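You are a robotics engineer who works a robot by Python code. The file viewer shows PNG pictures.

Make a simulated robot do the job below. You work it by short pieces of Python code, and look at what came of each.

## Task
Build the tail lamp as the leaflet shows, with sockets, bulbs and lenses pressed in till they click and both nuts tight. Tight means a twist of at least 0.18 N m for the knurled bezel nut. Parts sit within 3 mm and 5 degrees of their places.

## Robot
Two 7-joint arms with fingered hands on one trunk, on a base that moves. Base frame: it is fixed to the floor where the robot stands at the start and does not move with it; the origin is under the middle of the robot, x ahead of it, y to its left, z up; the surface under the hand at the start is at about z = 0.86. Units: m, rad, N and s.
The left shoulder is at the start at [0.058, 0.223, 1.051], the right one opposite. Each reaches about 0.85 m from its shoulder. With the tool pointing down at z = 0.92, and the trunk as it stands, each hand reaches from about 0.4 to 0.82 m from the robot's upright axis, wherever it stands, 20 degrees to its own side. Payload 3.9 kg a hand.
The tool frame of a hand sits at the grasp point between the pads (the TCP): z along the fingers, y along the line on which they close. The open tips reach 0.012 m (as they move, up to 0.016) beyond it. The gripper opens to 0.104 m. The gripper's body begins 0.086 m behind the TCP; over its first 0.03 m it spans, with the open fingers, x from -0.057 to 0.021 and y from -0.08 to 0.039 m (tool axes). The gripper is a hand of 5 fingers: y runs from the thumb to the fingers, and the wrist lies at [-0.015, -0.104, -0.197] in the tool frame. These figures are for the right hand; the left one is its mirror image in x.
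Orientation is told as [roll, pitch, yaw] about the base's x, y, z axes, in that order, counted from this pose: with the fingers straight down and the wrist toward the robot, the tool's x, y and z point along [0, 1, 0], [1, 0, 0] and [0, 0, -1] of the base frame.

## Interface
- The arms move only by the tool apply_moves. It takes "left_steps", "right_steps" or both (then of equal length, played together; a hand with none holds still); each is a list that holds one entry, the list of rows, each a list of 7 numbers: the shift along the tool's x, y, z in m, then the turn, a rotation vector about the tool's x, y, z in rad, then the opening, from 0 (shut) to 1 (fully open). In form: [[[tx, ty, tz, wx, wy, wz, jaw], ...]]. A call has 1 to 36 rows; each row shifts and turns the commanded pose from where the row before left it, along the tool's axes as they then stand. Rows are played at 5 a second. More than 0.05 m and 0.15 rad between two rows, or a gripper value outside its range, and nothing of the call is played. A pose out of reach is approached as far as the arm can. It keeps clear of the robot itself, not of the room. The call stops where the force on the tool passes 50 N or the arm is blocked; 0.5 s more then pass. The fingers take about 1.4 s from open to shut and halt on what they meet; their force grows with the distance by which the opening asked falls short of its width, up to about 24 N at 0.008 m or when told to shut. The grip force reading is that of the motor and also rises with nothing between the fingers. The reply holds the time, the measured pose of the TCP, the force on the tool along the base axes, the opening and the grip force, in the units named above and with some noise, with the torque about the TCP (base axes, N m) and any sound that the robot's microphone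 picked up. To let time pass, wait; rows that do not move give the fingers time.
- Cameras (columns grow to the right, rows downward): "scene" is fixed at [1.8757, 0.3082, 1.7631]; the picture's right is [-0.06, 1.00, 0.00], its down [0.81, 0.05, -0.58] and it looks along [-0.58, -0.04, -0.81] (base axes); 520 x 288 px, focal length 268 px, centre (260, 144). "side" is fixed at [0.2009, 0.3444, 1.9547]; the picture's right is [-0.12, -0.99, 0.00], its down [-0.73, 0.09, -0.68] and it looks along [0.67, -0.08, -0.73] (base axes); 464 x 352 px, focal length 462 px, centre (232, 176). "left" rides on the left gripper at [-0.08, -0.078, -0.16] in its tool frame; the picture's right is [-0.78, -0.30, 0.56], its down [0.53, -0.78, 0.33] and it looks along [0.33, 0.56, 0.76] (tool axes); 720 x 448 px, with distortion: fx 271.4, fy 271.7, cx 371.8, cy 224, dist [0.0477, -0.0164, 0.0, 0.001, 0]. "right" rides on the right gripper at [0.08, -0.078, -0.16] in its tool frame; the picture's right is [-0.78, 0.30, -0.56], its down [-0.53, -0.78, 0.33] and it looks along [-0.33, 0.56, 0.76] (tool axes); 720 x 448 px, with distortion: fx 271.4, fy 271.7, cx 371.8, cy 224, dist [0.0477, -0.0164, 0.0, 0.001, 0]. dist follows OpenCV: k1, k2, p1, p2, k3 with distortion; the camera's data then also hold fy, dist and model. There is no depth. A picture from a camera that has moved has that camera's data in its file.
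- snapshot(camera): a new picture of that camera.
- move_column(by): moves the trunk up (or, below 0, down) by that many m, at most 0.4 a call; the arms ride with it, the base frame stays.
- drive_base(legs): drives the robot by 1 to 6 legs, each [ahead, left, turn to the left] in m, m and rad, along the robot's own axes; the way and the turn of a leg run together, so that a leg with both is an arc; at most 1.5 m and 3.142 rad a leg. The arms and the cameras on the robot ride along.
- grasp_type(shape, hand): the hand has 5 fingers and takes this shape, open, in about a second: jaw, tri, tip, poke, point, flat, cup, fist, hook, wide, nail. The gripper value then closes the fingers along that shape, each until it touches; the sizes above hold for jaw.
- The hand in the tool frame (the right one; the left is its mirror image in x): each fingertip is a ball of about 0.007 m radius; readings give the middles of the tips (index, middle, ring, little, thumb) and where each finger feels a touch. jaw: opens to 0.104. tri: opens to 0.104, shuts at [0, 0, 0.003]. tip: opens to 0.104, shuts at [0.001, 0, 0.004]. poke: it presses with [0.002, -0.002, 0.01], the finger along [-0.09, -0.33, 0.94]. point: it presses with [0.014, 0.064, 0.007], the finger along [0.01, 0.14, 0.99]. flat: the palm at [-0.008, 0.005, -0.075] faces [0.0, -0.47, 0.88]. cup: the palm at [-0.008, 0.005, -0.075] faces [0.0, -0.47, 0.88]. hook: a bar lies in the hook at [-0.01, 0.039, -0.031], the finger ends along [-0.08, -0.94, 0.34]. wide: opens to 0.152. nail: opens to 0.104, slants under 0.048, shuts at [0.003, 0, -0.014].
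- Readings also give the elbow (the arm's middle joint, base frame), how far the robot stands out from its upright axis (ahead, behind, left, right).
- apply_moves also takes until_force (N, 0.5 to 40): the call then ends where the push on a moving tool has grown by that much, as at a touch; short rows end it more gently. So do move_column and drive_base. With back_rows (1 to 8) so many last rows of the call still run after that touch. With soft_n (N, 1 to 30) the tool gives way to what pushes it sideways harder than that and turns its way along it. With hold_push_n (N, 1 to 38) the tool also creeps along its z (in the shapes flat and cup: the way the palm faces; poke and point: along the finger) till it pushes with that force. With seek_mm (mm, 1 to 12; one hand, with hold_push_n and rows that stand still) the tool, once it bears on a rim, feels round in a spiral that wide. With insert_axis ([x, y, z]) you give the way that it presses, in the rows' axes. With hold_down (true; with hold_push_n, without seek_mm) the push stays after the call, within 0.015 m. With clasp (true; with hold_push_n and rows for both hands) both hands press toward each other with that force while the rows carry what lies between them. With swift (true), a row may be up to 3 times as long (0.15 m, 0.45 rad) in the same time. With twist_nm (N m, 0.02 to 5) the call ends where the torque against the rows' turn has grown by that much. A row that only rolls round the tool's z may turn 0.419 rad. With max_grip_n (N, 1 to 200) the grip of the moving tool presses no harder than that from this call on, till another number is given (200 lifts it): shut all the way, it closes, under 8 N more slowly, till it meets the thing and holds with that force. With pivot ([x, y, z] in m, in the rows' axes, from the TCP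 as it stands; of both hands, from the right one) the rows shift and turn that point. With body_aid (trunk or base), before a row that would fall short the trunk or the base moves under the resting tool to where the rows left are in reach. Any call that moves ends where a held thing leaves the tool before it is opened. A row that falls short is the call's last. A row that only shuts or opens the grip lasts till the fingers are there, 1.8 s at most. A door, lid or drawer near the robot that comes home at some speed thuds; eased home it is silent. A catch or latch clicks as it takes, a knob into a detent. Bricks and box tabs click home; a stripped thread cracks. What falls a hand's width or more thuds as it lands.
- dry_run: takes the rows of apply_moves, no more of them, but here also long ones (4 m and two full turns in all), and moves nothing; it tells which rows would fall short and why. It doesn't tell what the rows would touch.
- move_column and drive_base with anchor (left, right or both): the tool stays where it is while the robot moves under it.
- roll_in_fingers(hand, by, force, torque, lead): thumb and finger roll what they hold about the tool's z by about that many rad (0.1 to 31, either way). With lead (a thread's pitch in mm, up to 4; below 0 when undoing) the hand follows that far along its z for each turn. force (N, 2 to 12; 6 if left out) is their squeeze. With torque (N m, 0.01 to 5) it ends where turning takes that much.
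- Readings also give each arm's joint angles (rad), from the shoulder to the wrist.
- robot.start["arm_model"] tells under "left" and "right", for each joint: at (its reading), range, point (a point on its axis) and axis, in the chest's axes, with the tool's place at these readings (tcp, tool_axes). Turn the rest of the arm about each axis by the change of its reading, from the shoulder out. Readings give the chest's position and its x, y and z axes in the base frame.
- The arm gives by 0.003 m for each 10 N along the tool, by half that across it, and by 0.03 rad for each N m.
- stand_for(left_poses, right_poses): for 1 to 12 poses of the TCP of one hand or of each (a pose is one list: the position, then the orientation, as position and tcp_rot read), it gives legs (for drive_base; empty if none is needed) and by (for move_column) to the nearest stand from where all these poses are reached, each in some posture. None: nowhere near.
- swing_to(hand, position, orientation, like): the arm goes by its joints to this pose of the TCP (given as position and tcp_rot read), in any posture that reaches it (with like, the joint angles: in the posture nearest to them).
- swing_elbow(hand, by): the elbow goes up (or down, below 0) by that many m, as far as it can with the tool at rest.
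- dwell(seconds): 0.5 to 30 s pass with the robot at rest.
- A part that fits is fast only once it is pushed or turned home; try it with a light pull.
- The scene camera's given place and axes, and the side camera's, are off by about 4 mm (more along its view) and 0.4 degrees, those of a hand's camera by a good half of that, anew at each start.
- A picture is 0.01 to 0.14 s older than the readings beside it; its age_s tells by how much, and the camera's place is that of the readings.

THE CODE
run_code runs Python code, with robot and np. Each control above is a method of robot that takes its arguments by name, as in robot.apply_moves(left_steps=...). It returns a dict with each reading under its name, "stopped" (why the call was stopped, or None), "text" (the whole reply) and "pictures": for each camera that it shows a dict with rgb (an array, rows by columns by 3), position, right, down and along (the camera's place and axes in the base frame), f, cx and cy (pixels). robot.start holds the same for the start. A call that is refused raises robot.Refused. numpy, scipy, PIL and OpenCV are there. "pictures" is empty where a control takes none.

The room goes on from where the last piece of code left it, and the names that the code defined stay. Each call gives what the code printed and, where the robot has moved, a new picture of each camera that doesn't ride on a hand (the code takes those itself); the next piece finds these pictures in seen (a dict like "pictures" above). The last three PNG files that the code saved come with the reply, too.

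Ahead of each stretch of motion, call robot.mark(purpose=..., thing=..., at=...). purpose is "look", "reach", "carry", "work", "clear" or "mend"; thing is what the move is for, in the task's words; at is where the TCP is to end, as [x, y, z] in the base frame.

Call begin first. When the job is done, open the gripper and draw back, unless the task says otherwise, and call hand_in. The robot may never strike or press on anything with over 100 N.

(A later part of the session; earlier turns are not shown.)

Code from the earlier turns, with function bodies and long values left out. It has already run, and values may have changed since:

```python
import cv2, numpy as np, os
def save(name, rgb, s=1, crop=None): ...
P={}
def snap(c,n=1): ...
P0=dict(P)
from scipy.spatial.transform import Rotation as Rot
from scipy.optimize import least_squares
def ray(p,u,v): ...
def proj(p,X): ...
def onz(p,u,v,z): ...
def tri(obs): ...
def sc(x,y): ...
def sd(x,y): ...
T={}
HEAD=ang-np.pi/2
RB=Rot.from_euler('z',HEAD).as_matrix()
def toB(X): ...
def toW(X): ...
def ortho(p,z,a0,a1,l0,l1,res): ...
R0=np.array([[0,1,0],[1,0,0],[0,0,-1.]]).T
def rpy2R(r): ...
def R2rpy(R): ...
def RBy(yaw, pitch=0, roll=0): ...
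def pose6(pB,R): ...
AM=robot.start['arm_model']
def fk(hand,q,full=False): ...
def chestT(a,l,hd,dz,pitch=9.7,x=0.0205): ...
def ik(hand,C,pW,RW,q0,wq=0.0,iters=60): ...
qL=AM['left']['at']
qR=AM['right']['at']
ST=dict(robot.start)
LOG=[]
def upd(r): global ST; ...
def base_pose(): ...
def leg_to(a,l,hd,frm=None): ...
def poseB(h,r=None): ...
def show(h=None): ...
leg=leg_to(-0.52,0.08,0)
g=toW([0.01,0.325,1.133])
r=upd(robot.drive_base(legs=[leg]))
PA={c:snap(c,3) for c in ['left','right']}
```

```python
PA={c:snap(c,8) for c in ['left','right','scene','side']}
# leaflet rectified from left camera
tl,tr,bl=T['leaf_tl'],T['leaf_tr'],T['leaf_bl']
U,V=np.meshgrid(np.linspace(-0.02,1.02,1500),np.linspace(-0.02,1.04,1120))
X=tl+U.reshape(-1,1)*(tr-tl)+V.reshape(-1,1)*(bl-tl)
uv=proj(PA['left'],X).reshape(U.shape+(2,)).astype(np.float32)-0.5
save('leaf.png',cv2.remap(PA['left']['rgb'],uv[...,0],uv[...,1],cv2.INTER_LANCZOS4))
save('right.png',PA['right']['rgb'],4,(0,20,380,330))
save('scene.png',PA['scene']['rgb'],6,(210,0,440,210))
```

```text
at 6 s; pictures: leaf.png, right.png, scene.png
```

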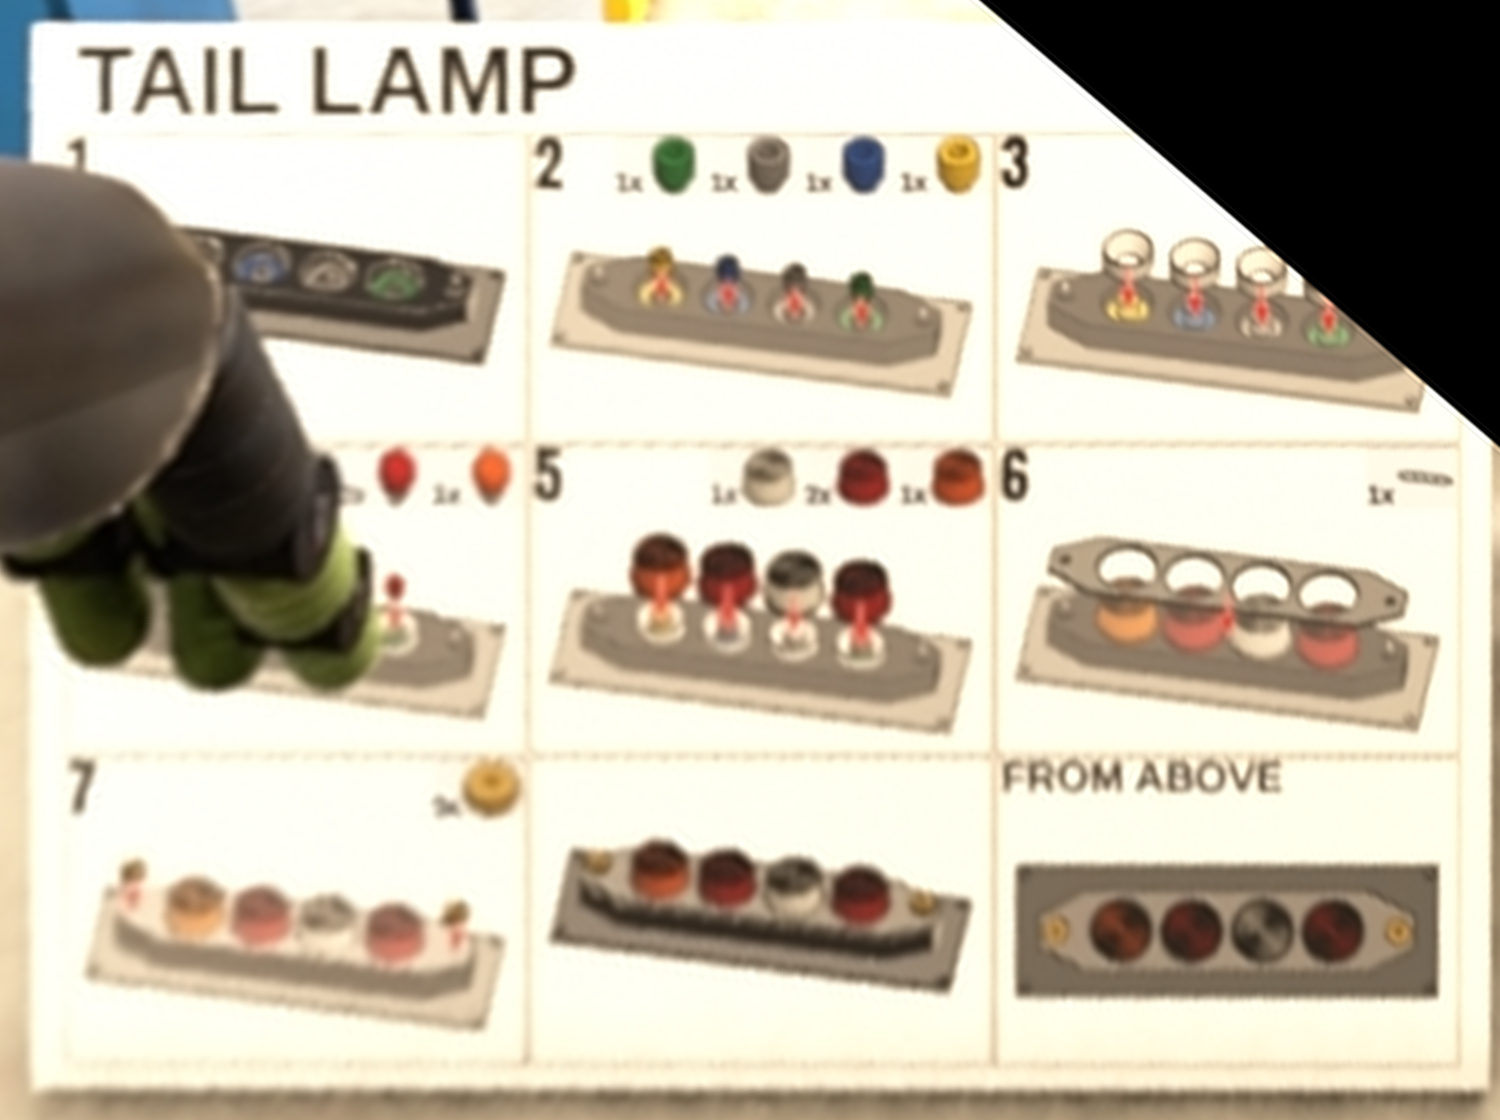

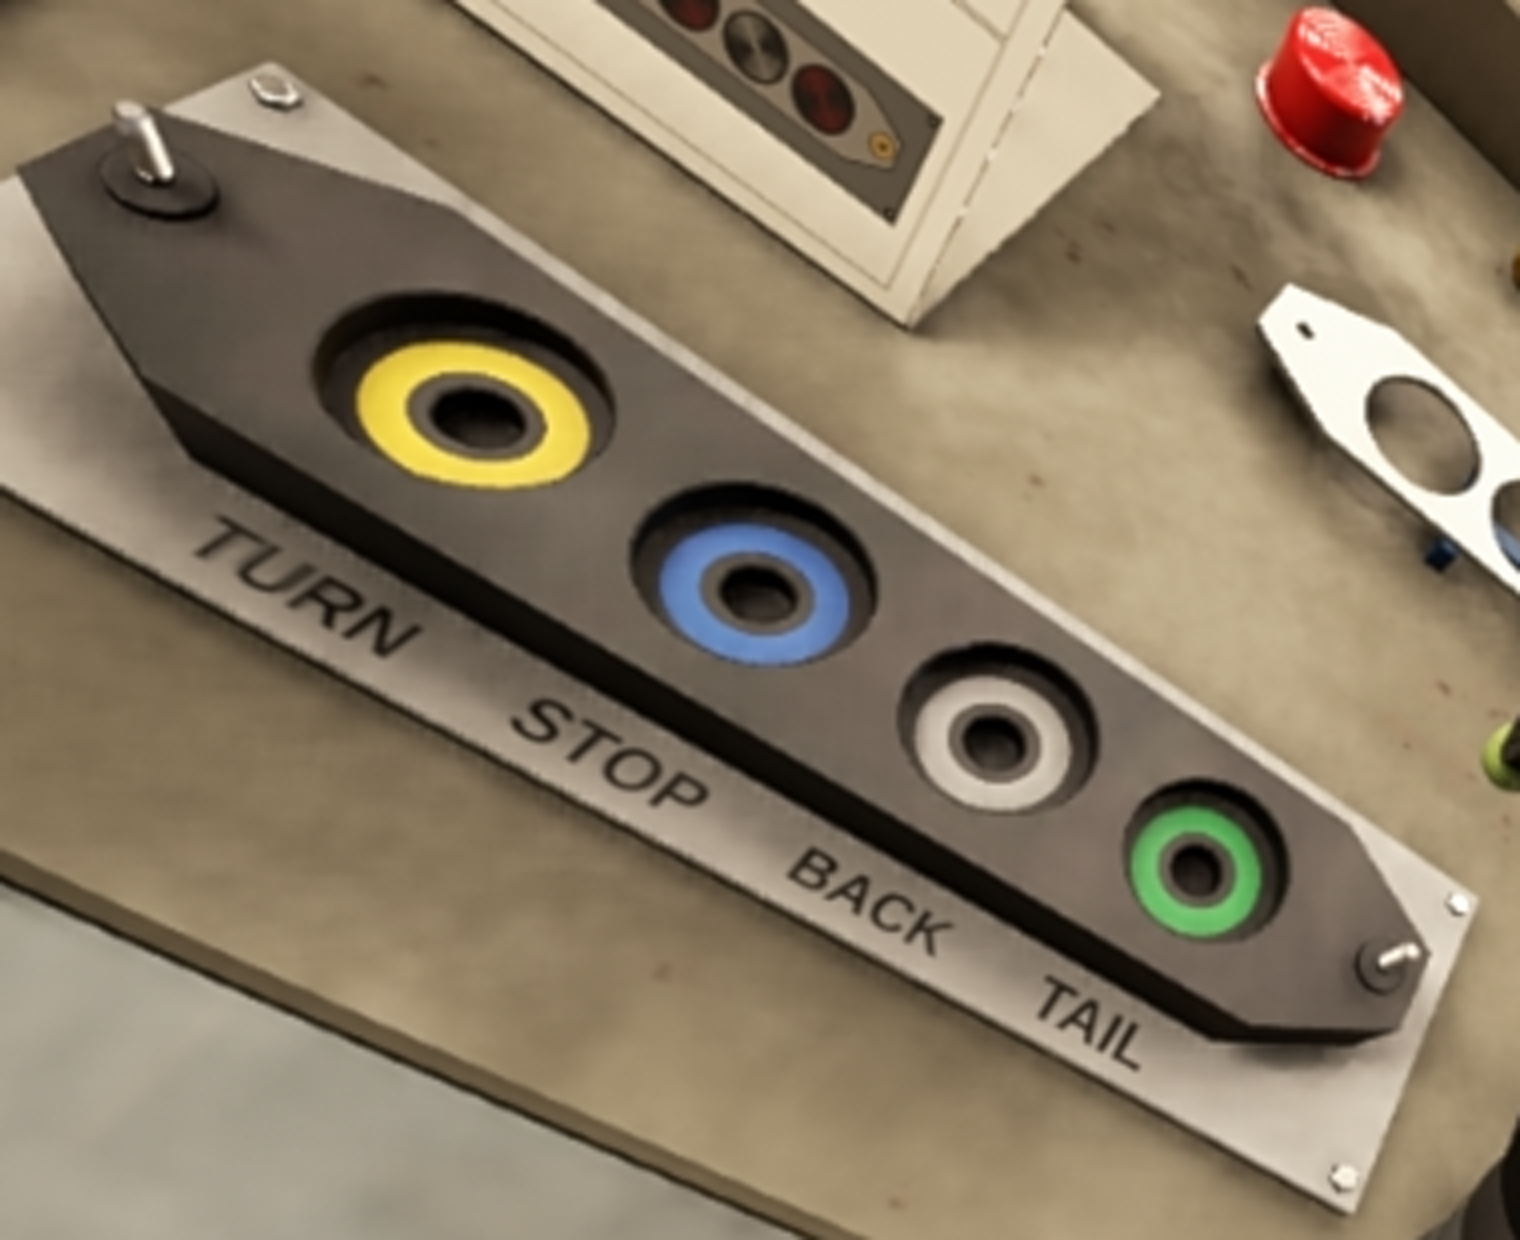

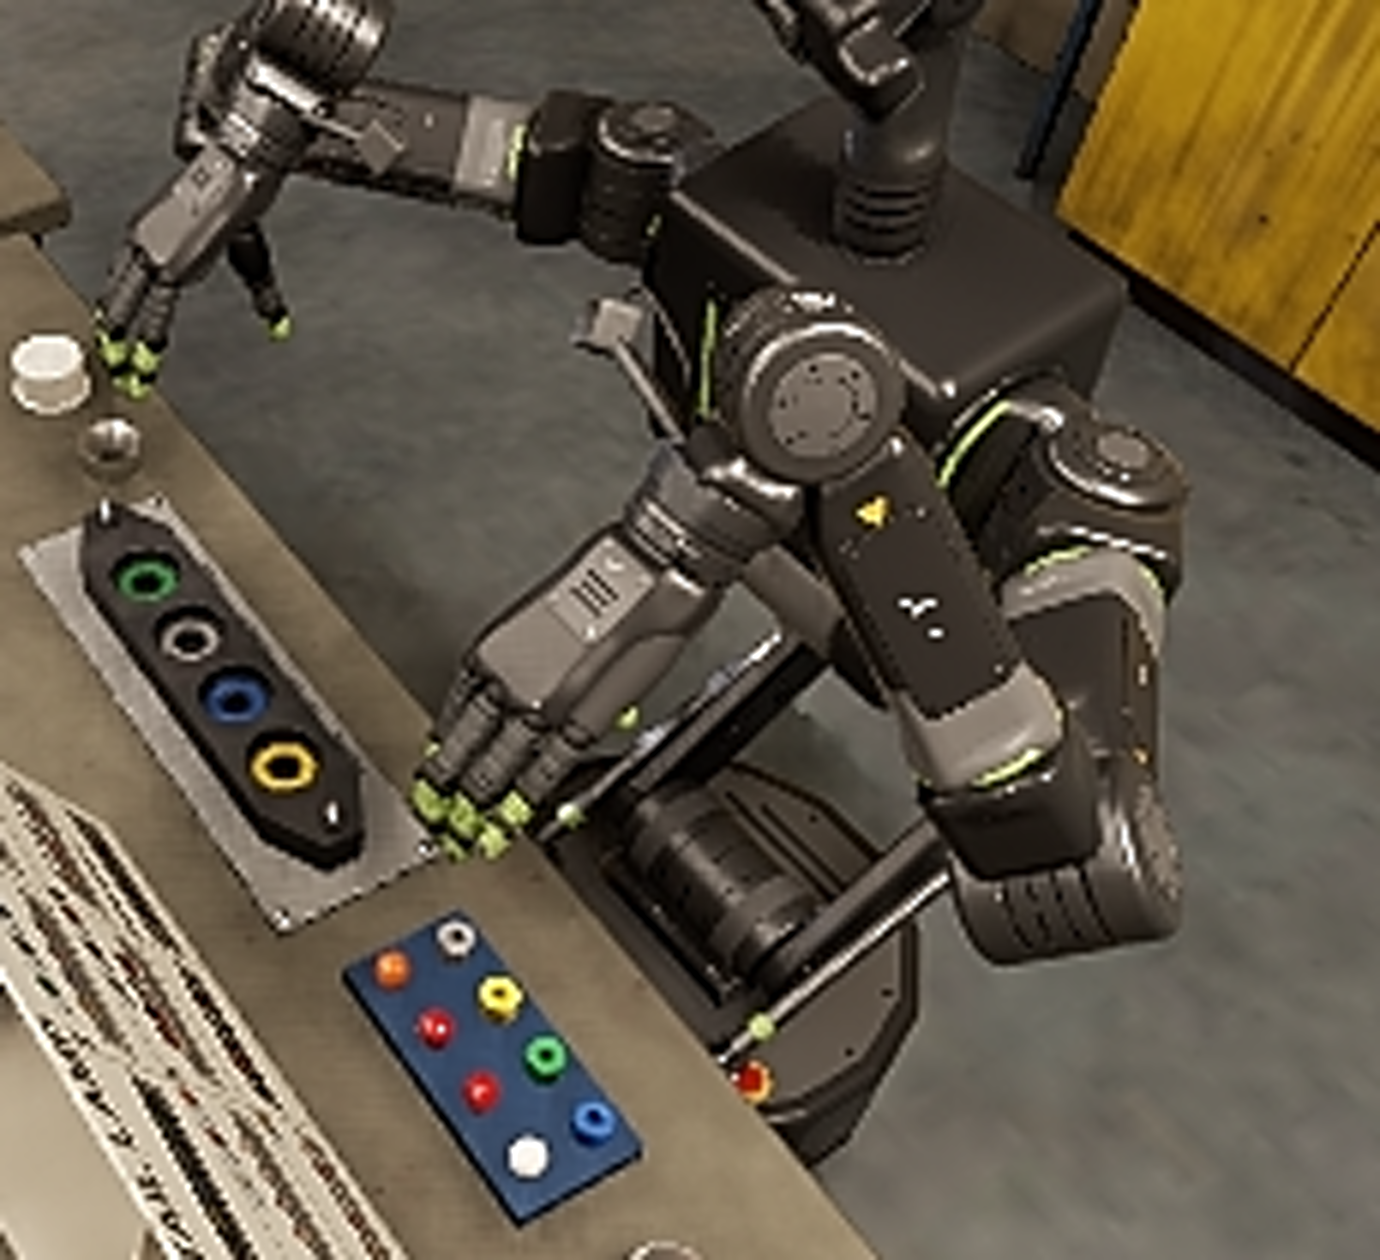

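```python
for i in range(4):
    p=robot.snapshot(camera='left')['pictures']['left']; print(p['position'],p['along'],p['right'],p['age_s'])
from scipy.ndimage import map_coordinates, gaussian_filter1d
def samp(p,XB):
    uv=proj(p,toW(XB.reshape(-1,3)))-0.5
    img=p['rgb'].astype(np.float32)
    out=np.stack([map_coordinates(img[...,c],[uv[:,1],uv[:,0]],order=1,mode='nearest') for c in range(3)],-1)
    return out.reshape(XB.shape[:-1]+(3,))
def edges(p,c,r,w=0.002,angs=None,wt=None,thr=4):
    # radial edge search around a horizontal circle (bench frame); wt: colour weights, sign = brighter inside
    angs=np.radians(np.arange(0,360,6) if angs is None else np.array(angs))
    rr=np.arange(r-w,r+w+1e-9,0.0001)
    X=np.zeros((len(angs),len(rr),3)); X[...,0]=c[0]+np.cos(angs)[:,None]*rr; X[...,1]=c[1]+np.sin(angs)[:,None]*rr; X[...,2]=c[2]
    S=samp(p,X)
    G=gaussian_filter1d(S,4,axis=1,order=1,mode='nearest')*10
    g=np.linalg.norm(G,axis=-1) if wt is None else -(G@np.array(wt,float))
    k=g.argmax(1); ok=(k>1)&(k<len(rr)-2)&(g.max(1)>thr)
    pts=X[np.arange(len(angs)),k][ok]
    return proj(p,toW(pts)) if len(pts) else np.zeros((0,2))
def rays(p,uv):
    uv=np.asarray(uv,float).reshape(-1,2)
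    if 'dist' in p:
        K=np.array([[p['f'],0,p['cx']],[0,p['fy'],p['cy']],[0,0,1]])
        xy=cv2.undistortPointsIter(uv.reshape(-1,1,2),K,np.array(p['dist']),None,None,(3,30,1e-9)).reshape(-1,2)
    else: xy=(uv-[p['cx'],p['cy']])/p['f']
    return xy[:,:1]*np.array(p['right'])+xy[:,1:]*np.array(p['down'])+np.array(p['along'])
def bp(p,uv,z):
    d=rays(p,uv); o=np.array(p['position'])
    return toB(o+d*((z-o[2])/d[:,2:3]))
def fitc(p,c,r,w=0.002,angs=None,wt=None,fixr=False,it=3,thr=4):
    c=np.array(c,float)
    for i in range(it):
        uv=edges(p,c,r,w,angs,wt,thr); X=bp(p,uv,c[2])
        f=lambda v: (np.hypot(X[:,0]-v[0],X[:,1]-v[1])-(r if fixr else v[2]))*1000
        s=least_squares(f,[c[0],c[1],r],loss='soft_l1',f_scale=0.3,x_scale=0.001)
        c[:2]=s.x[:2]; r=r if fixr else s.x[2]; w=max(0.0015,w*0.6)
    return c,r,float(np.median(np.abs(s.fun))),uv
def orthoc(p,c,half=0.04,res=0.0002,circles=()):
    img=ortho(p,c[2],c[0]-half,c[0]+half,c[1]-half,c[1]+half,res).copy()
    for cc,r in circles:
        th=np.linspace(0,2*np.pi,90); X=np.stack([cc[0]+r*np.cos(th),cc[1]+r*np.sin(th),np.full(90,cc[2])],-1)
        Y=bp(p,proj(p,toW(X)),c[2])
        for y in Y: cv2.circle(img,(int(round((c[1]+half-y[1])/res)),int(round((c[0]+half-y[0])/res))),1,(255,0,255),-1)
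    return img[:int(2*half/res)-1,:int(2*half/res)-1]
save('o1.png',ortho(PA['right'],0.891,-0.06,0.06,-0.2,0.2,0.00025))
save('o2.png',ortho(PA['left'],0.891,-0.08,0.08,0.05,0.5,0.0003))
save('o3.png',P0['left']['rgb'],12,(270,60,350,110))
```

```text
[1.242  0.4105 1.2939] [ 0.5929 -0.2611 -0.7618] [-0.8052 -0.202  -0.5575] 0.101
[1.242  0.4105 1.2939] [ 0.5929 -0.2611 -0.7618] [-0.8052 -0.202  -0.5575] 0.101
[1.242  0.4105 1.2939] [ 0.5929 -0.2611 -0.7618] [-0.8052 -0.202  -0.5575] 0.101
[1.242  0.4105 1.2939] [ 0.5929 -0.2611 -0.7618] [-0.8052 -0.202  -0.5575] 0.101
at 6 s; pictures: o1.png, o2.png, o3.png
```

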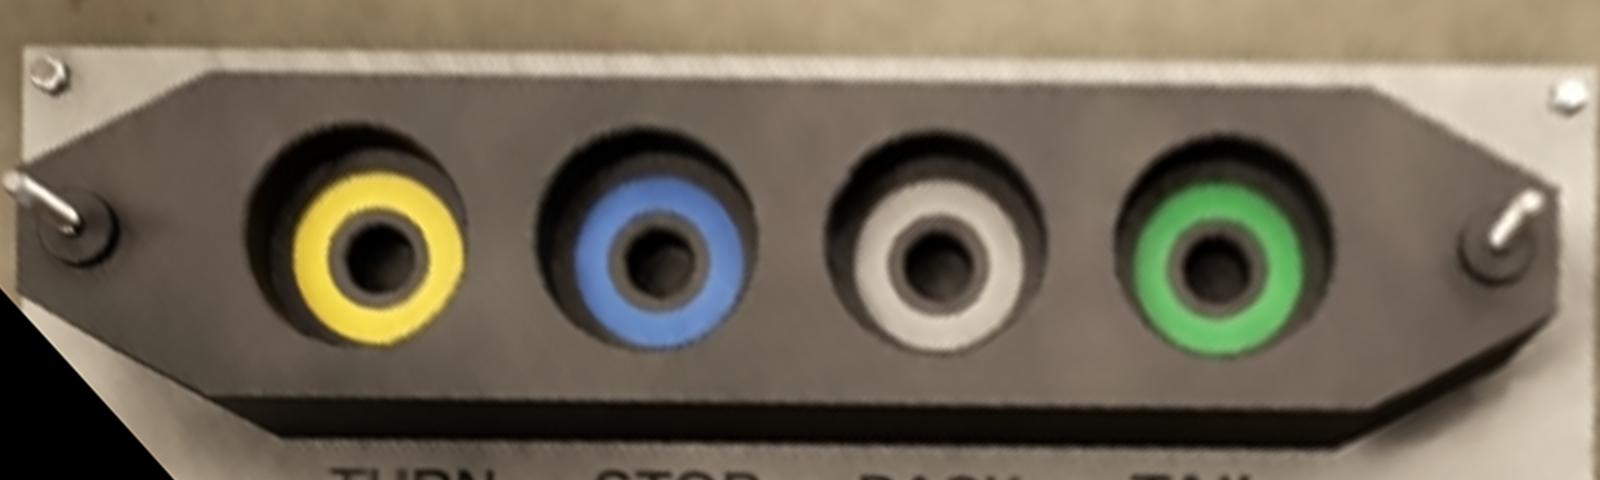

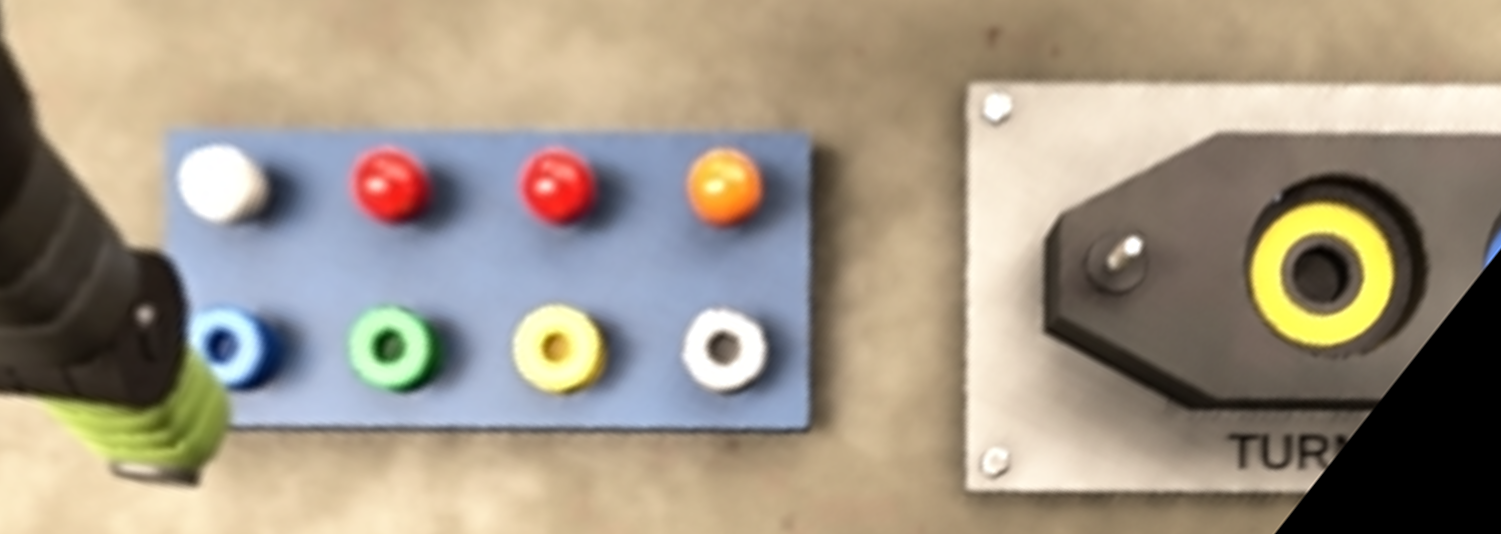

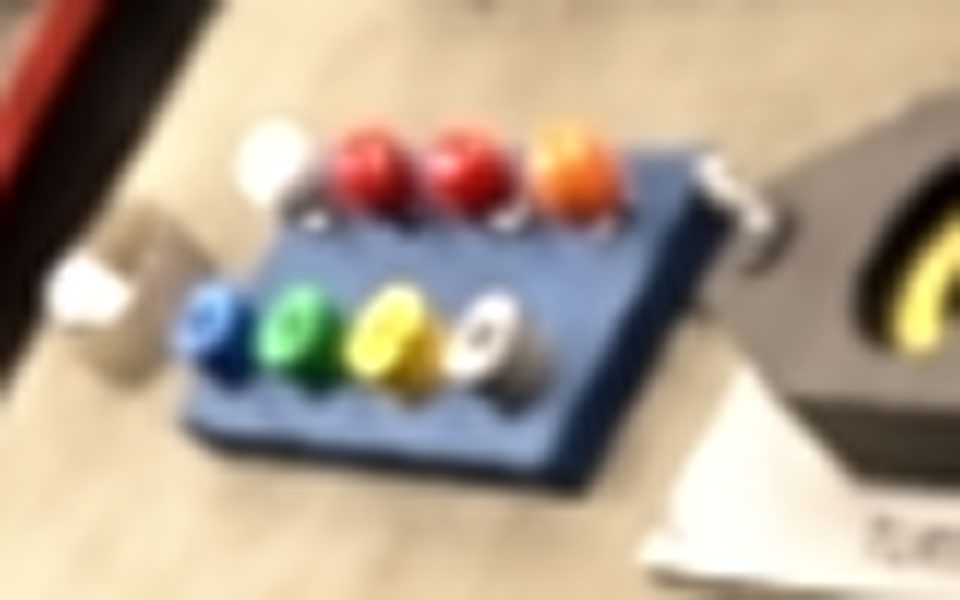

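```python
RING={'y':0.105,'b':0.035,'w':-0.035,'g':-0.105}
CW={'y':[1,1,0],'b':[0,0.3,1],'w':[1,1,1],'g':[0,1,0]}
VIEWS=[]   # dict(cam,p,obs{name:(u,v,sigma)})
def addview(cam,p):
    v=dict(cam=cam,p=p,obs={}); VIEWS.append(v); return v
def addobs(v,name,cB,sig=0.3,p=None):
    v['obs'][name]=(*proj(v['p'] if p is None else p,toW(cB))[0],sig)
tiles=[]
vR=addview('right',PA['right'])
for k,l in RING.items():
    c,r,e,uv=fitc(PA['right'],[-0.006,l,0.891],0.0125,0.003,wt=-np.array(CW[k]))
    c2,r2,e2,uv2=fitc(PA['right'],c,0.021,0.002,wt=CW[k],angs=np.arange(-100,100,5))
    print(k,c,r,e,'|',c2,r2,e2); addobs(vR,'ring_'+k,c,0.2); tiles.append(orthoc(PA['right'],c,circles=[(c,r),(c2,r2)]))
vL=addview('left',PA['left'])
c,r,e,uv=fitc(PA['left'],[-0.002,0.1034,0.891],0.0125,0.003,wt=-np.array(CW['y'])); print(c,r,e); addobs(vL,'ring_y',c,0.2); tiles.append(orthoc(PA['left'],c,circles=[(c,r)]))
SOCK={'w':0.283,'y':0.333,'g':0.383,'b':0.433}
for k in 'wyg':
    c,r,e,uv=fitc(PA['left'],[-0.024,SOCK[k],0.891],0.0052,0.002,wt=[-1,-1,-1]); 
    c2,r2,e2,uv=fitc(PA['left'],c,0.012,0.002,angs=np.arange(-20,160,5)); print(k,c,r,e,c2,r2,e2); addobs(vL,'sock_'+k,c,0.3); tiles.append(orthoc(PA['left'],c,circles=[(c,r),(c2,r2)]))
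save('o1.png',np.vstack([np.hstack(tiles[:4]),np.hstack(tiles[4:8])]))
save('o2.png',np.vstack([ortho(P0[c],0.891,-0.06,0.06,-0.2,0.5,0.0005) for c in ['left','scene','side']]))
```

```text
y [-0.0045  0.1056  0.891 ] 0.012783397406993902 0.09169996579717637 | [-0.0044  0.1056  0.891 ] 0.02113471247271458 0.09960183513098297
b [-0.0053  0.0354  0.891 ] 0.01287818731607763 0.09082268299653601 | [-0.0052  0.0354  0.891 ] 0.020944610566693812 0.11266384455928952
w [-0.0063 -0.0345  0.891 ] 0.012736918836825853 0.11773205815000277 | [-0.0061 -0.0345  0.891 ] 0.020967696075181872 0.1062754039444034
g [-0.0071 -0.1042  0.891 ] 0.012719139009933673 0.10921413132586495 | [-0.0069 -0.1044  0.891 ] 0.020798442916624593 0.090202924424106
[-0.0021  0.1035  0.891 ] 0.012441554764916872 0.08556760803017041
w [-0.0243  0.283   0.891 ] 0.004963013173833162 0.10432682879595598 [-0.0248  0.2832  0.891 ] 0.011776941345580041 0.20094951950528403
y [-0.0241  0.3334  0.891 ] 0.004271594292749316 0.1509224073431275 [-0.0243  0.3333  0.891 ] 0.012736962768996872 0.10366935496760286
g [-0.0239  0.3835  0.891 ] 0.0050244642375430115 0.10718269560303778 [-0.0238  0.3838  0.891 ] 0.011285915058460572 0.19560826383649682
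at 6 s; pictures: o1.png, o2.png
```

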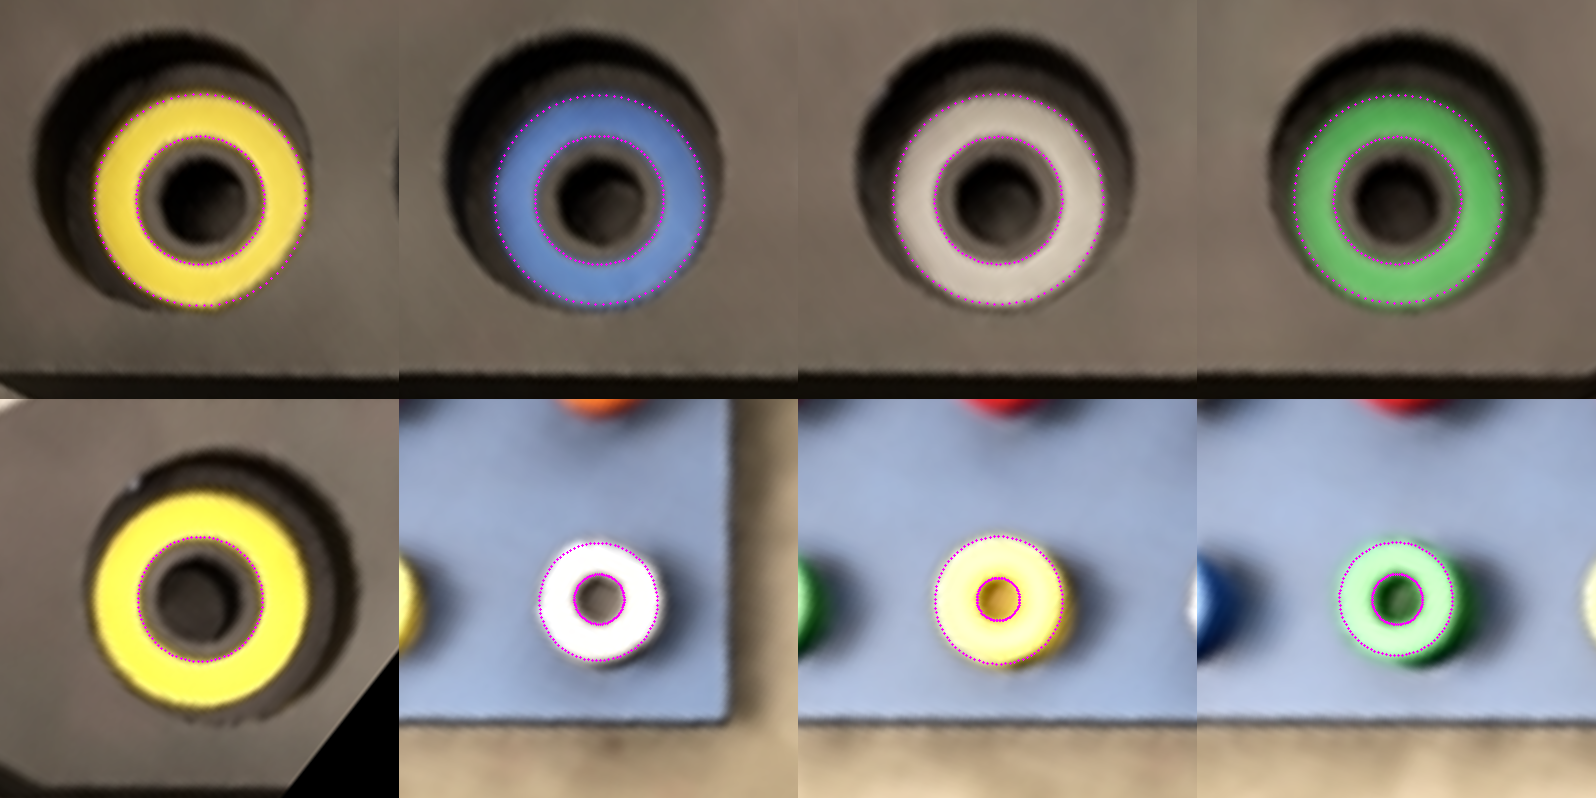

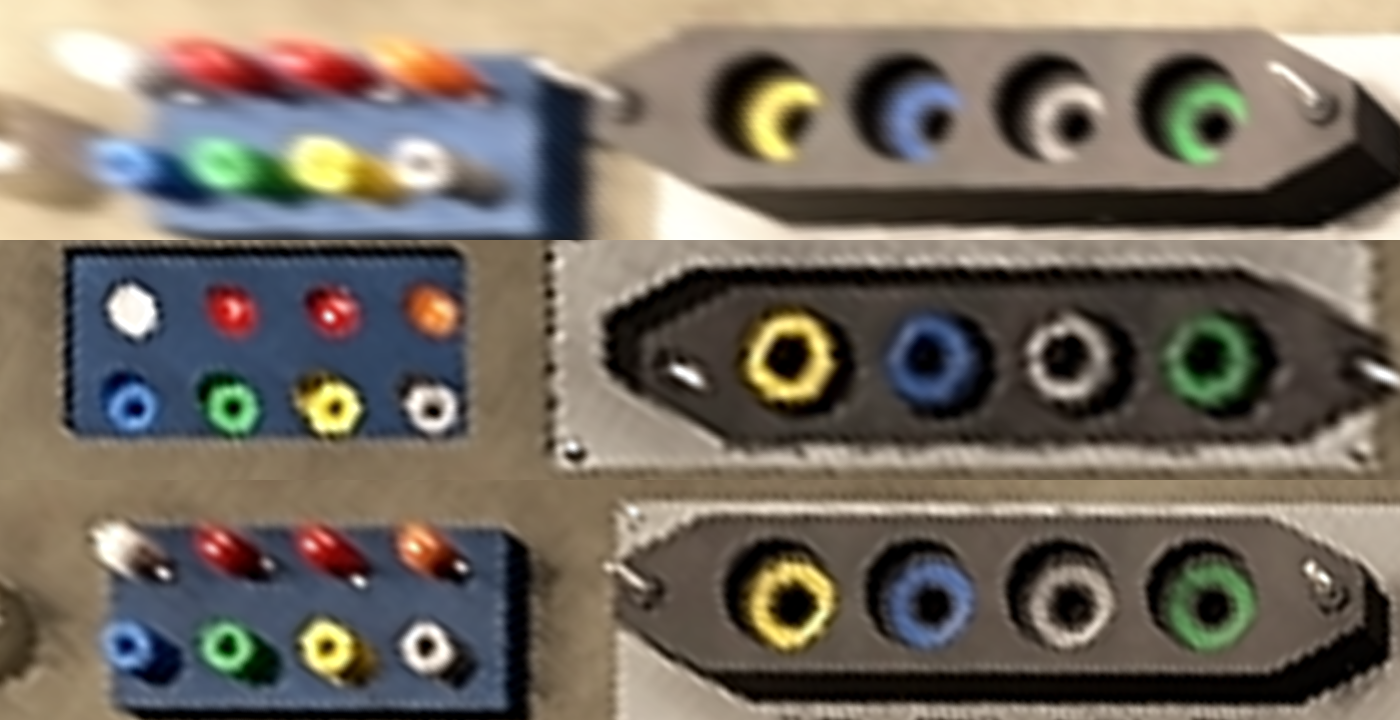

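```python
from scipy.spatial.transform import Slerp
def RY(yaw,pitch=0,roll=0): return rpy2R(np.radians([roll,pitch,yaw]))   # tool rotation in bench frame
JAW={'left':1.0,'right':1.0}
WMAX={'left':0.104,'right':0.104}
def jw(w): return float(np.clip(w/0.104,0,1))
def curve(p0,R0_,j0,wps,rad=0.04,N=400):
    # rounded polyline through waypoints; returns dense samples of position, rotation, jaw
    Ps=[np.array(p0,float)]+[np.array(w[0],float) for w in wps]
    Rs=[R0_]; Js=[j0]
    for w in wps:
        Rs.append(Rs[-1] if len(w)<2 or w[1] is None else w[1]); Js.append(Js[-1] if len(w)<3 or w[2] is None else w[2])
    Ls=[max(np.linalg.norm(Ps[i+1]-Ps[i]),0.3*Rot.from_matrix(Rs[i].T@Rs[i+1]).magnitude(),1e-5) for i in range(len(wps))]
    K=np.r_[0,np.cumsum(Ls)]; s=np.linspace(0,K[-1],N)
    X=np.stack([np.interp(s,K,[p[d] for p in Ps]) for d in range(3)],-1)
    for i in range(1,len(wps)):
        r=min(rad,Ls[i-1]*(0.8 if i==1 else 0.5),Ls[i]*(0.8 if i==len(wps)-1 else 0.5))
        m=np.abs(s-K[i])<r; t=((s[m]-K[i]+r)/(2*r))[:,None]
        A=Ps[i]+(Ps[i-1]-Ps[i])*r/Ls[i-1]; B=Ps[i]+(Ps[i+1]-Ps[i])*r/Ls[i]
        X[m]=(1-t)**2*A+2*t*(1-t)*Ps[i]+t*t*B
    RR=Slerp(K,Rot.from_matrix(np.array(Rs)))(np.clip(s,0,K[-1])); J=np.interp(s,K,Js)
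    return s,X,RR,J
def prof(n,ramp=0.3):
    t=np.linspace(0,1,1001); v=np.minimum(1,np.minimum(t,1-t)/ramp); v=0.5-0.5*np.cos(np.pi*v)+0.12
    c=np.r_[0,np.cumsum((v[1:]+v[:-1])/2)]; c/=c[-1]
    return np.interp(np.arange(n+1)/n,t,c)
def rows_from(cv,n):
    s,X,RR,J=cv; ramp=min(0.45,3.0/n); u=prof(n,ramp)*s[-1]
    Xs=np.stack([np.interp(u,s,X[:,d]) for d in range(3)],-1); Rm=Slerp(s,RR)(np.clip(u,0,s[-1])).as_matrix(); Js=np.interp(u,s,J)
    return [[*map(float,Rm[i].T@(Xs[i+1]-Xs[i])),*map(float,Rot.from_matrix(Rm[i].T@Rm[i+1]).as_rotvec()),float(np.clip(Js[i+1],0,1))] for i in range(n)]
def nrows(cv,v):
    for n in range(2,200):
        r=np.array(rows_from(cv,n))
        if np.linalg.norm(r[:,:3],axis=1).max()<=min(v/5,0.049) and np.linalg.norm(r[:,3:6],axis=1).max()<=0.145 and abs(cv[3][-1]-cv[3][0])/n<=0.16: return n
def plan(v=0.22,rad=0.04,nmin=2,**hw):
    cvs={h:curve(*poseB(h),JAW[h],w,rad) for h,w in hw.items()}
    n=max([nmin]+[nrows(c,v) for c in cvs.values()])
    return {h:rows_from(c,n) for h,c in cvs.items()}
def play(rows,**kw):
    n=len(next(iter(rows.values()))); 
    for i in range(0,n,36):
        r=upd(robot.apply_moves(**{h+'_steps':[x[i:i+36]] for h,x in rows.items()},**kw))
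        for h,x in rows.items(): JAW[h]=x[min(n,i+36)-1][6]
        extra(r)
        if r['stopped']: break
    return r
STD=('time','left_','right_','trunk travel','robot x','stands out','chest ')
def extra(r):
    for ln in r['text'].split('\n'):
        if not ln.startswith(STD) or 'touch' in ln or 'mean' in ln: print('   >',ln)
def dry(rows):
    r=robot.dry_run(**{h+'_steps':[x[:36]] for h,x in rows.items()}); print('dry:',r['text']); return r
def mark(purpose,thing,pB): robot.mark(purpose=purpose,thing=thing,at=[float(x) for x in toW(pB)])
def tips(h): print(h,np.array(ST[h+'_fingertips']).round(4).tolist())
mark('reach','yellow socket',[-0.024,0.3335,0.89])
r=upd(robot.grasp_type(shape='tri',hand='left')); extra(r); tips('left')
rows=plan(left=[([-0.024,0.3335,0.945],RY(-30),jw(0.04))],right=[([-0.06,-0.36,1.03],RY(0),None)])
print(len(rows['left'])); dry(rows)
```

```text
left [[-0.0083, 0.0585, 0.0028], [0.0095, 0.059, 0.0046], [0.0248, -0.0067, -0.0509], [0.0368, -0.0092, -0.0561], [0.0002, -0.0591, 0.002]]
8
dry: every row is in reach
left fingertips at the last pose, as now bent (base frame): [[1.34, 0.343, 0.943], [1.357, 0.343, 0.942], [1.368, 0.411, 0.997], [1.38, 0.413, 1.002], [1.34, 0.46, 0.944]]
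right fingertips at the last pose, as now bent (base frame): [[0.786, 0.001, 1.029], [0.772, -0.01, 1.028], [0.758, -0.019, 1.032], [0.745, -0.026, 1.051], [0.716, 0.094, 1.03]]
at 7 s; pictures: scene, side
```

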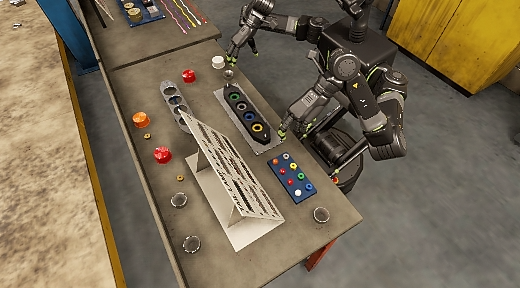

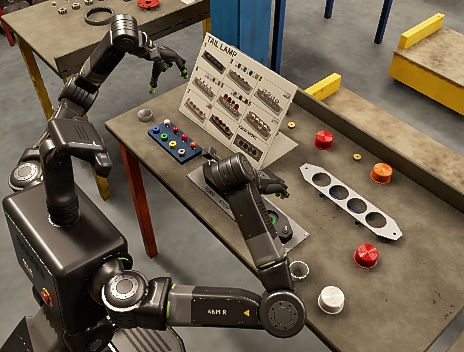

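```python
r=play(rows); show(); tips('left')
PB={c:snap(c,4) for c in ['left','right']}; SB=dict(ST)
save('left.png',PB['left']['rgb'],2); save('right.png',PB['right']['rgb'],2)
```

```text
> left joints allow a turn about the tool's z of: [2.967, -2.967]
   > right joints allow a turn about the tool's z of: [2.269, -0.175]
left p [-0.0249  0.3303  0.9459] rpy [  0.1   0.1 -29.9] F [-0.4  0.1 -1.3] M [-0.03  0.03  0.04] w 0.041 gf 0.0 q [1.428, 1.026, -0.869, 1.911, 1.386, -1.408, 0.257] elb [-0.309  0.58   1.008]
right p [-0.0626 -0.3582  1.0299] rpy [-0.2 -0.1  0.1] F [-0.4 -0.3 -0.4] M [0.01 0.02 0.02] w 0.1034 gf 0.1 q [1.663, 1.417, -0.901, 1.808, -1.691, 1.555, -2.773] elb [-0.401 -0.462  1.06 ]
t 9.6 base [-0.534   0.0785] 1.05 chest z 1.0582 stopped None
left [[-0.0093, 0.0273, 0.004], [0.0094, 0.0273, 0.0031], [0.0249, -0.0068, -0.0552], [0.0357, -0.0077, -0.0605], [-0.0002, -0.0268, 0.0033]]
at 10 s; pictures: scene, side, left.png, right.png
```

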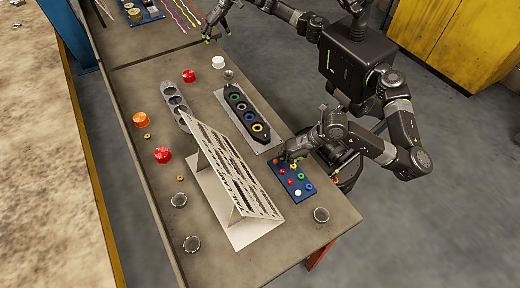

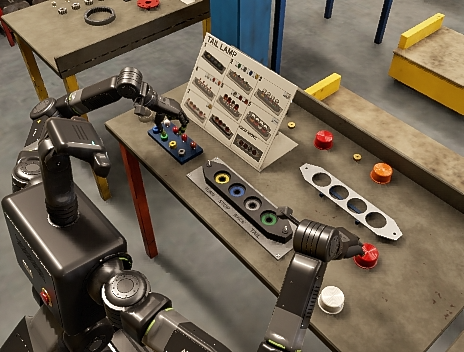

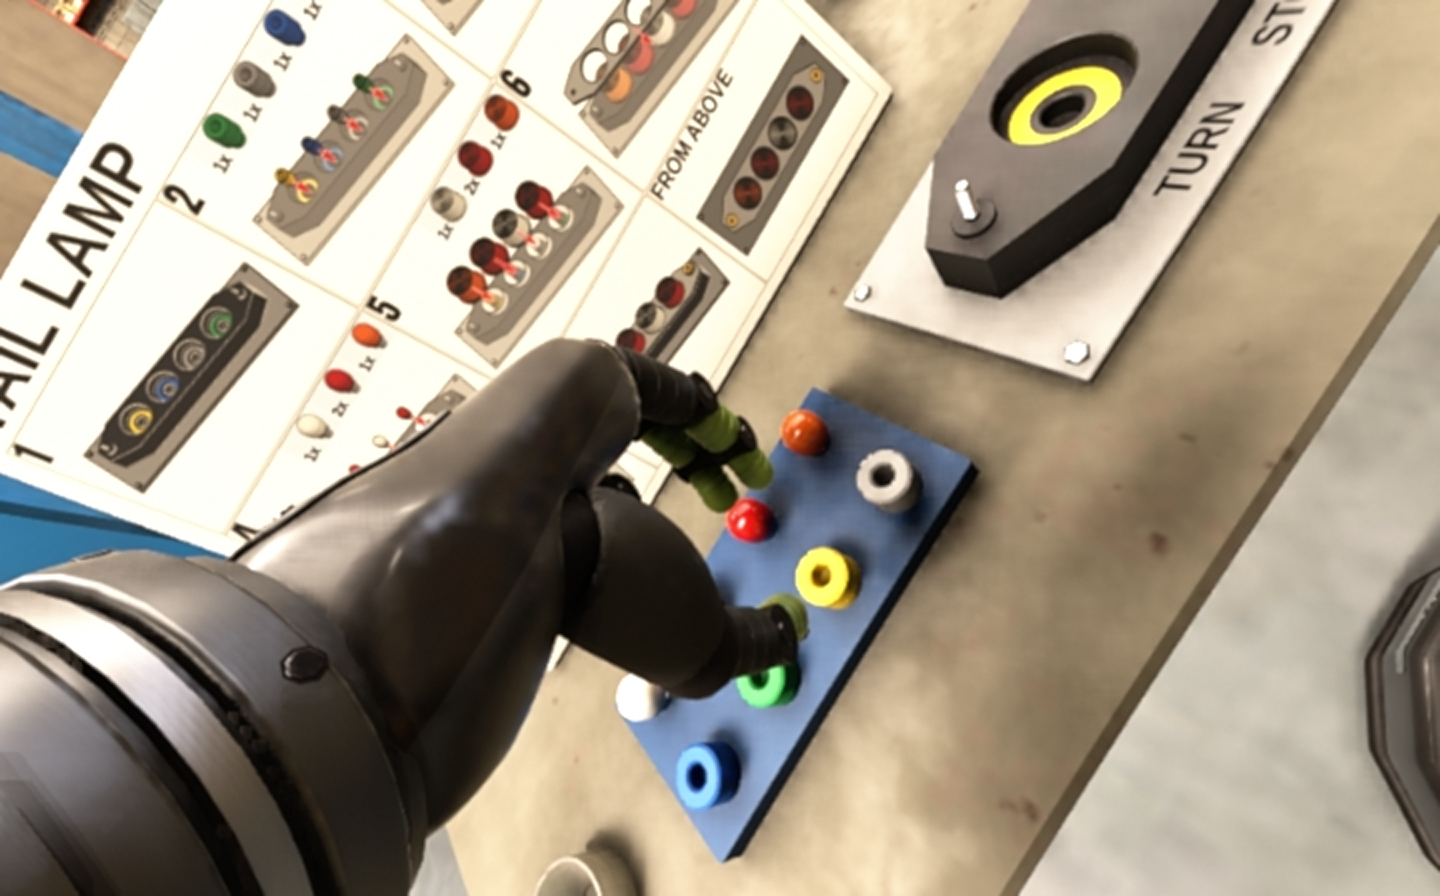

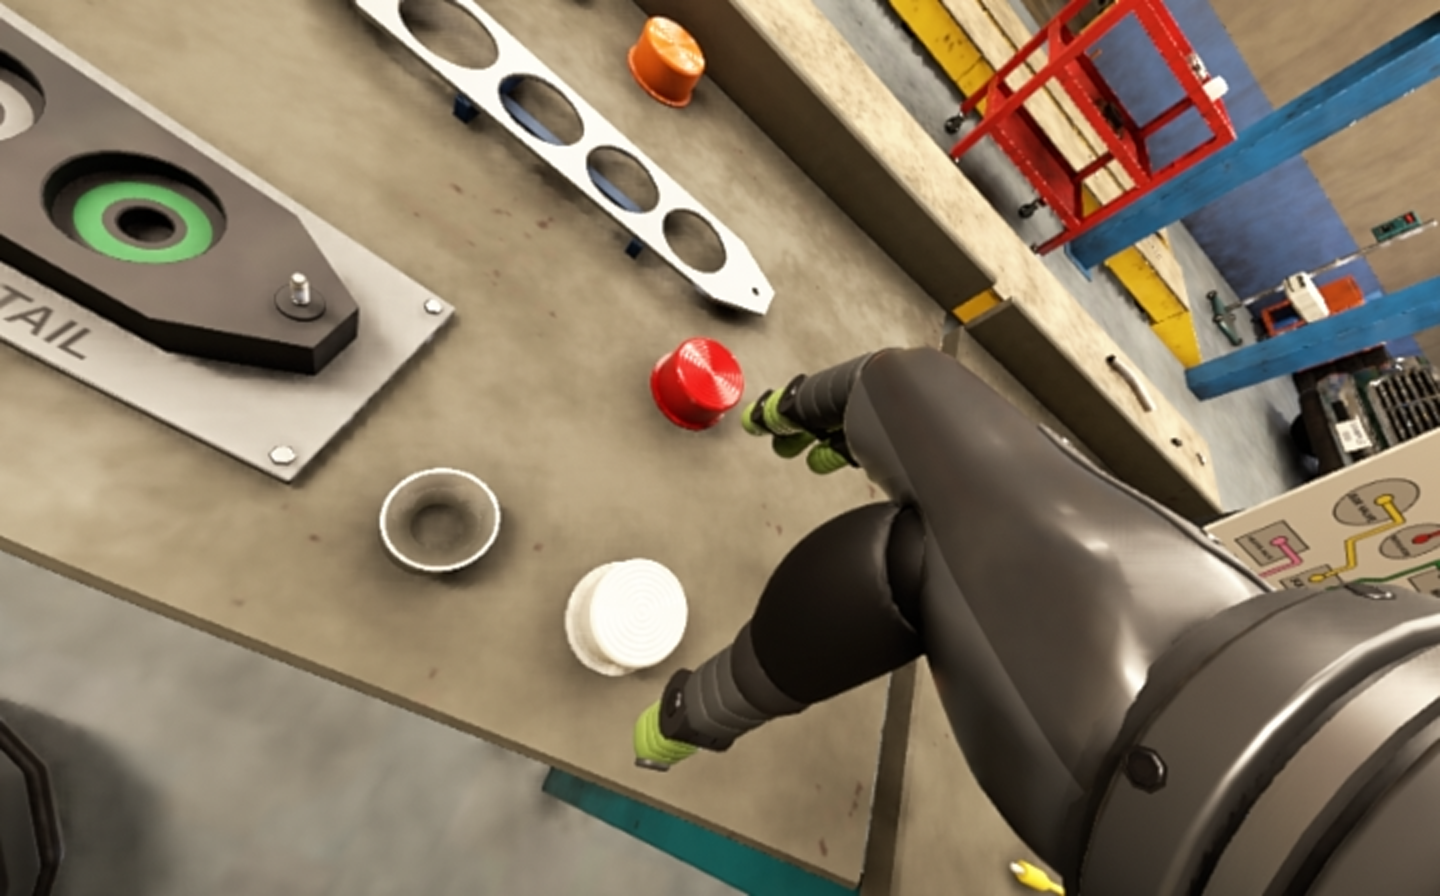

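```python
tiles=[]
def fo(v,name,c,r,w,wt=None,angs=None,sig=0.25,fixr=False,p=None,thr=4):
    pp=v['p'] if p is None else p
    c,r,e,uv=fitc(pp,c,r,w,angs,wt,fixr,thr=thr); print(v['cam'],name,c,round(r,4),round(e,2),len(uv)); addobs(v,name,c,sig,pp); tiles.append(orthoc(pp,c,0.03,0.0002,[(c,r)])); return c
def sheet(name,tiles,n=5):
    t=list(tiles)
    while len(t)%n: t.append(np.zeros_like(t[0]))
    save(name,np.vstack([np.hstack(t[i:i+n]) for i in range(0,len(t),n)]))
v=addview('left',PB['left'])
fo(v,'ring_y',[-0.002,0.1035,0.891],0.0125,0.004,-np.array(CW['y']))
for k in 'wyb': fo(v,'sock_'+k,[-0.024,SOCK[k],0.891],0.005,0.003,[-1,-1,-1])
v=addview('right',PB['right'])
fo(v,'ring_g',[-0.005,-0.105,0.891],0.0125,0.004,-np.array(CW['g']))
for cam in ['scene','side']:
    v=addview(cam,P0[cam])
    for k,l in RING.items(): fo(v,'ring_'+k,[0,l,0.891],0.0115,0.004,-np.array(CW[k]),thr=1,sig=0.3)
    for k in 'wygb': fo(v,'sock_'+k,[-0.0235,SOCK[k]+0.001,0.892],0.0055,0.003,[-1,-1,-1],thr=1,sig=0.3)
sheet('o1.png',tiles,6)
save('o2.png',np.vstack([ortho(p,0.87,-0.08,0.08,-0.25,0.25,0.0004) for p in [PA['left'],PB['left'],PA['right'],PB['right']]]))
```

```text
left ring_y [-0.004   0.1048  0.891 ] 0.0122 0.1 60
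left sock_w [-0.0247  0.2823  0.891 ] 0.0052 0.21 60
left sock_y [-0.0248  0.3327  0.891 ] 0.0046 0.1 60
left sock_b [-0.0241  0.4338  0.891 ] 0.0052 0.21 60
right ring_g [-0.0059 -0.1046  0.891 ] 0.0107 0.35 60
scene ring_y [0.0021 0.1058 0.891 ] 0.0119 0.39 60
scene ring_b [0.0018 0.0374 0.891 ] 0.0103 0.33 60
scene ring_w [ 0.0002 -0.0331  0.891 ] 0.0124 0.26 60
scene ring_g [ 0.0015 -0.103   0.891 ] 0.0116 0.41 60
scene sock_w [-0.0245  0.2836  0.892 ] 0.0039 0.41 60
scene sock_y [-0.0228  0.3328  0.892 ] 0.0031 0.2 60
scene sock_g [-0.0231  0.3844  0.892 ] 0.0041 0.24 60
scene sock_b [-0.0236  0.4325  0.892 ] 0.0042 0.32 60
side ring_y [-0.0023  0.1042  0.891 ] 0.0121 0.32 60
side ring_b [-0.0023  0.0359  0.891 ] 0.0101 0.35 60
side ring_w [-0.0034 -0.0357  0.891 ] 0.0127 0.31 60
side ring_g [-0.0021 -0.1077  0.891 ] 0.0103 0.35 60
side sock_w [-0.0239  0.2864  0.892 ] 0.0047 0.25 60
side sock_y [-0.0241  0.3362  0.892 ] 0.004 0.31 60
side sock_g [-0.023  0.386  0.892] 0.0052 0.24 60
side sock_b [-0.023   0.4367  0.892 ] 0.0044 0.35 60
at 10 s; pictures: o1.png, o2.png
```

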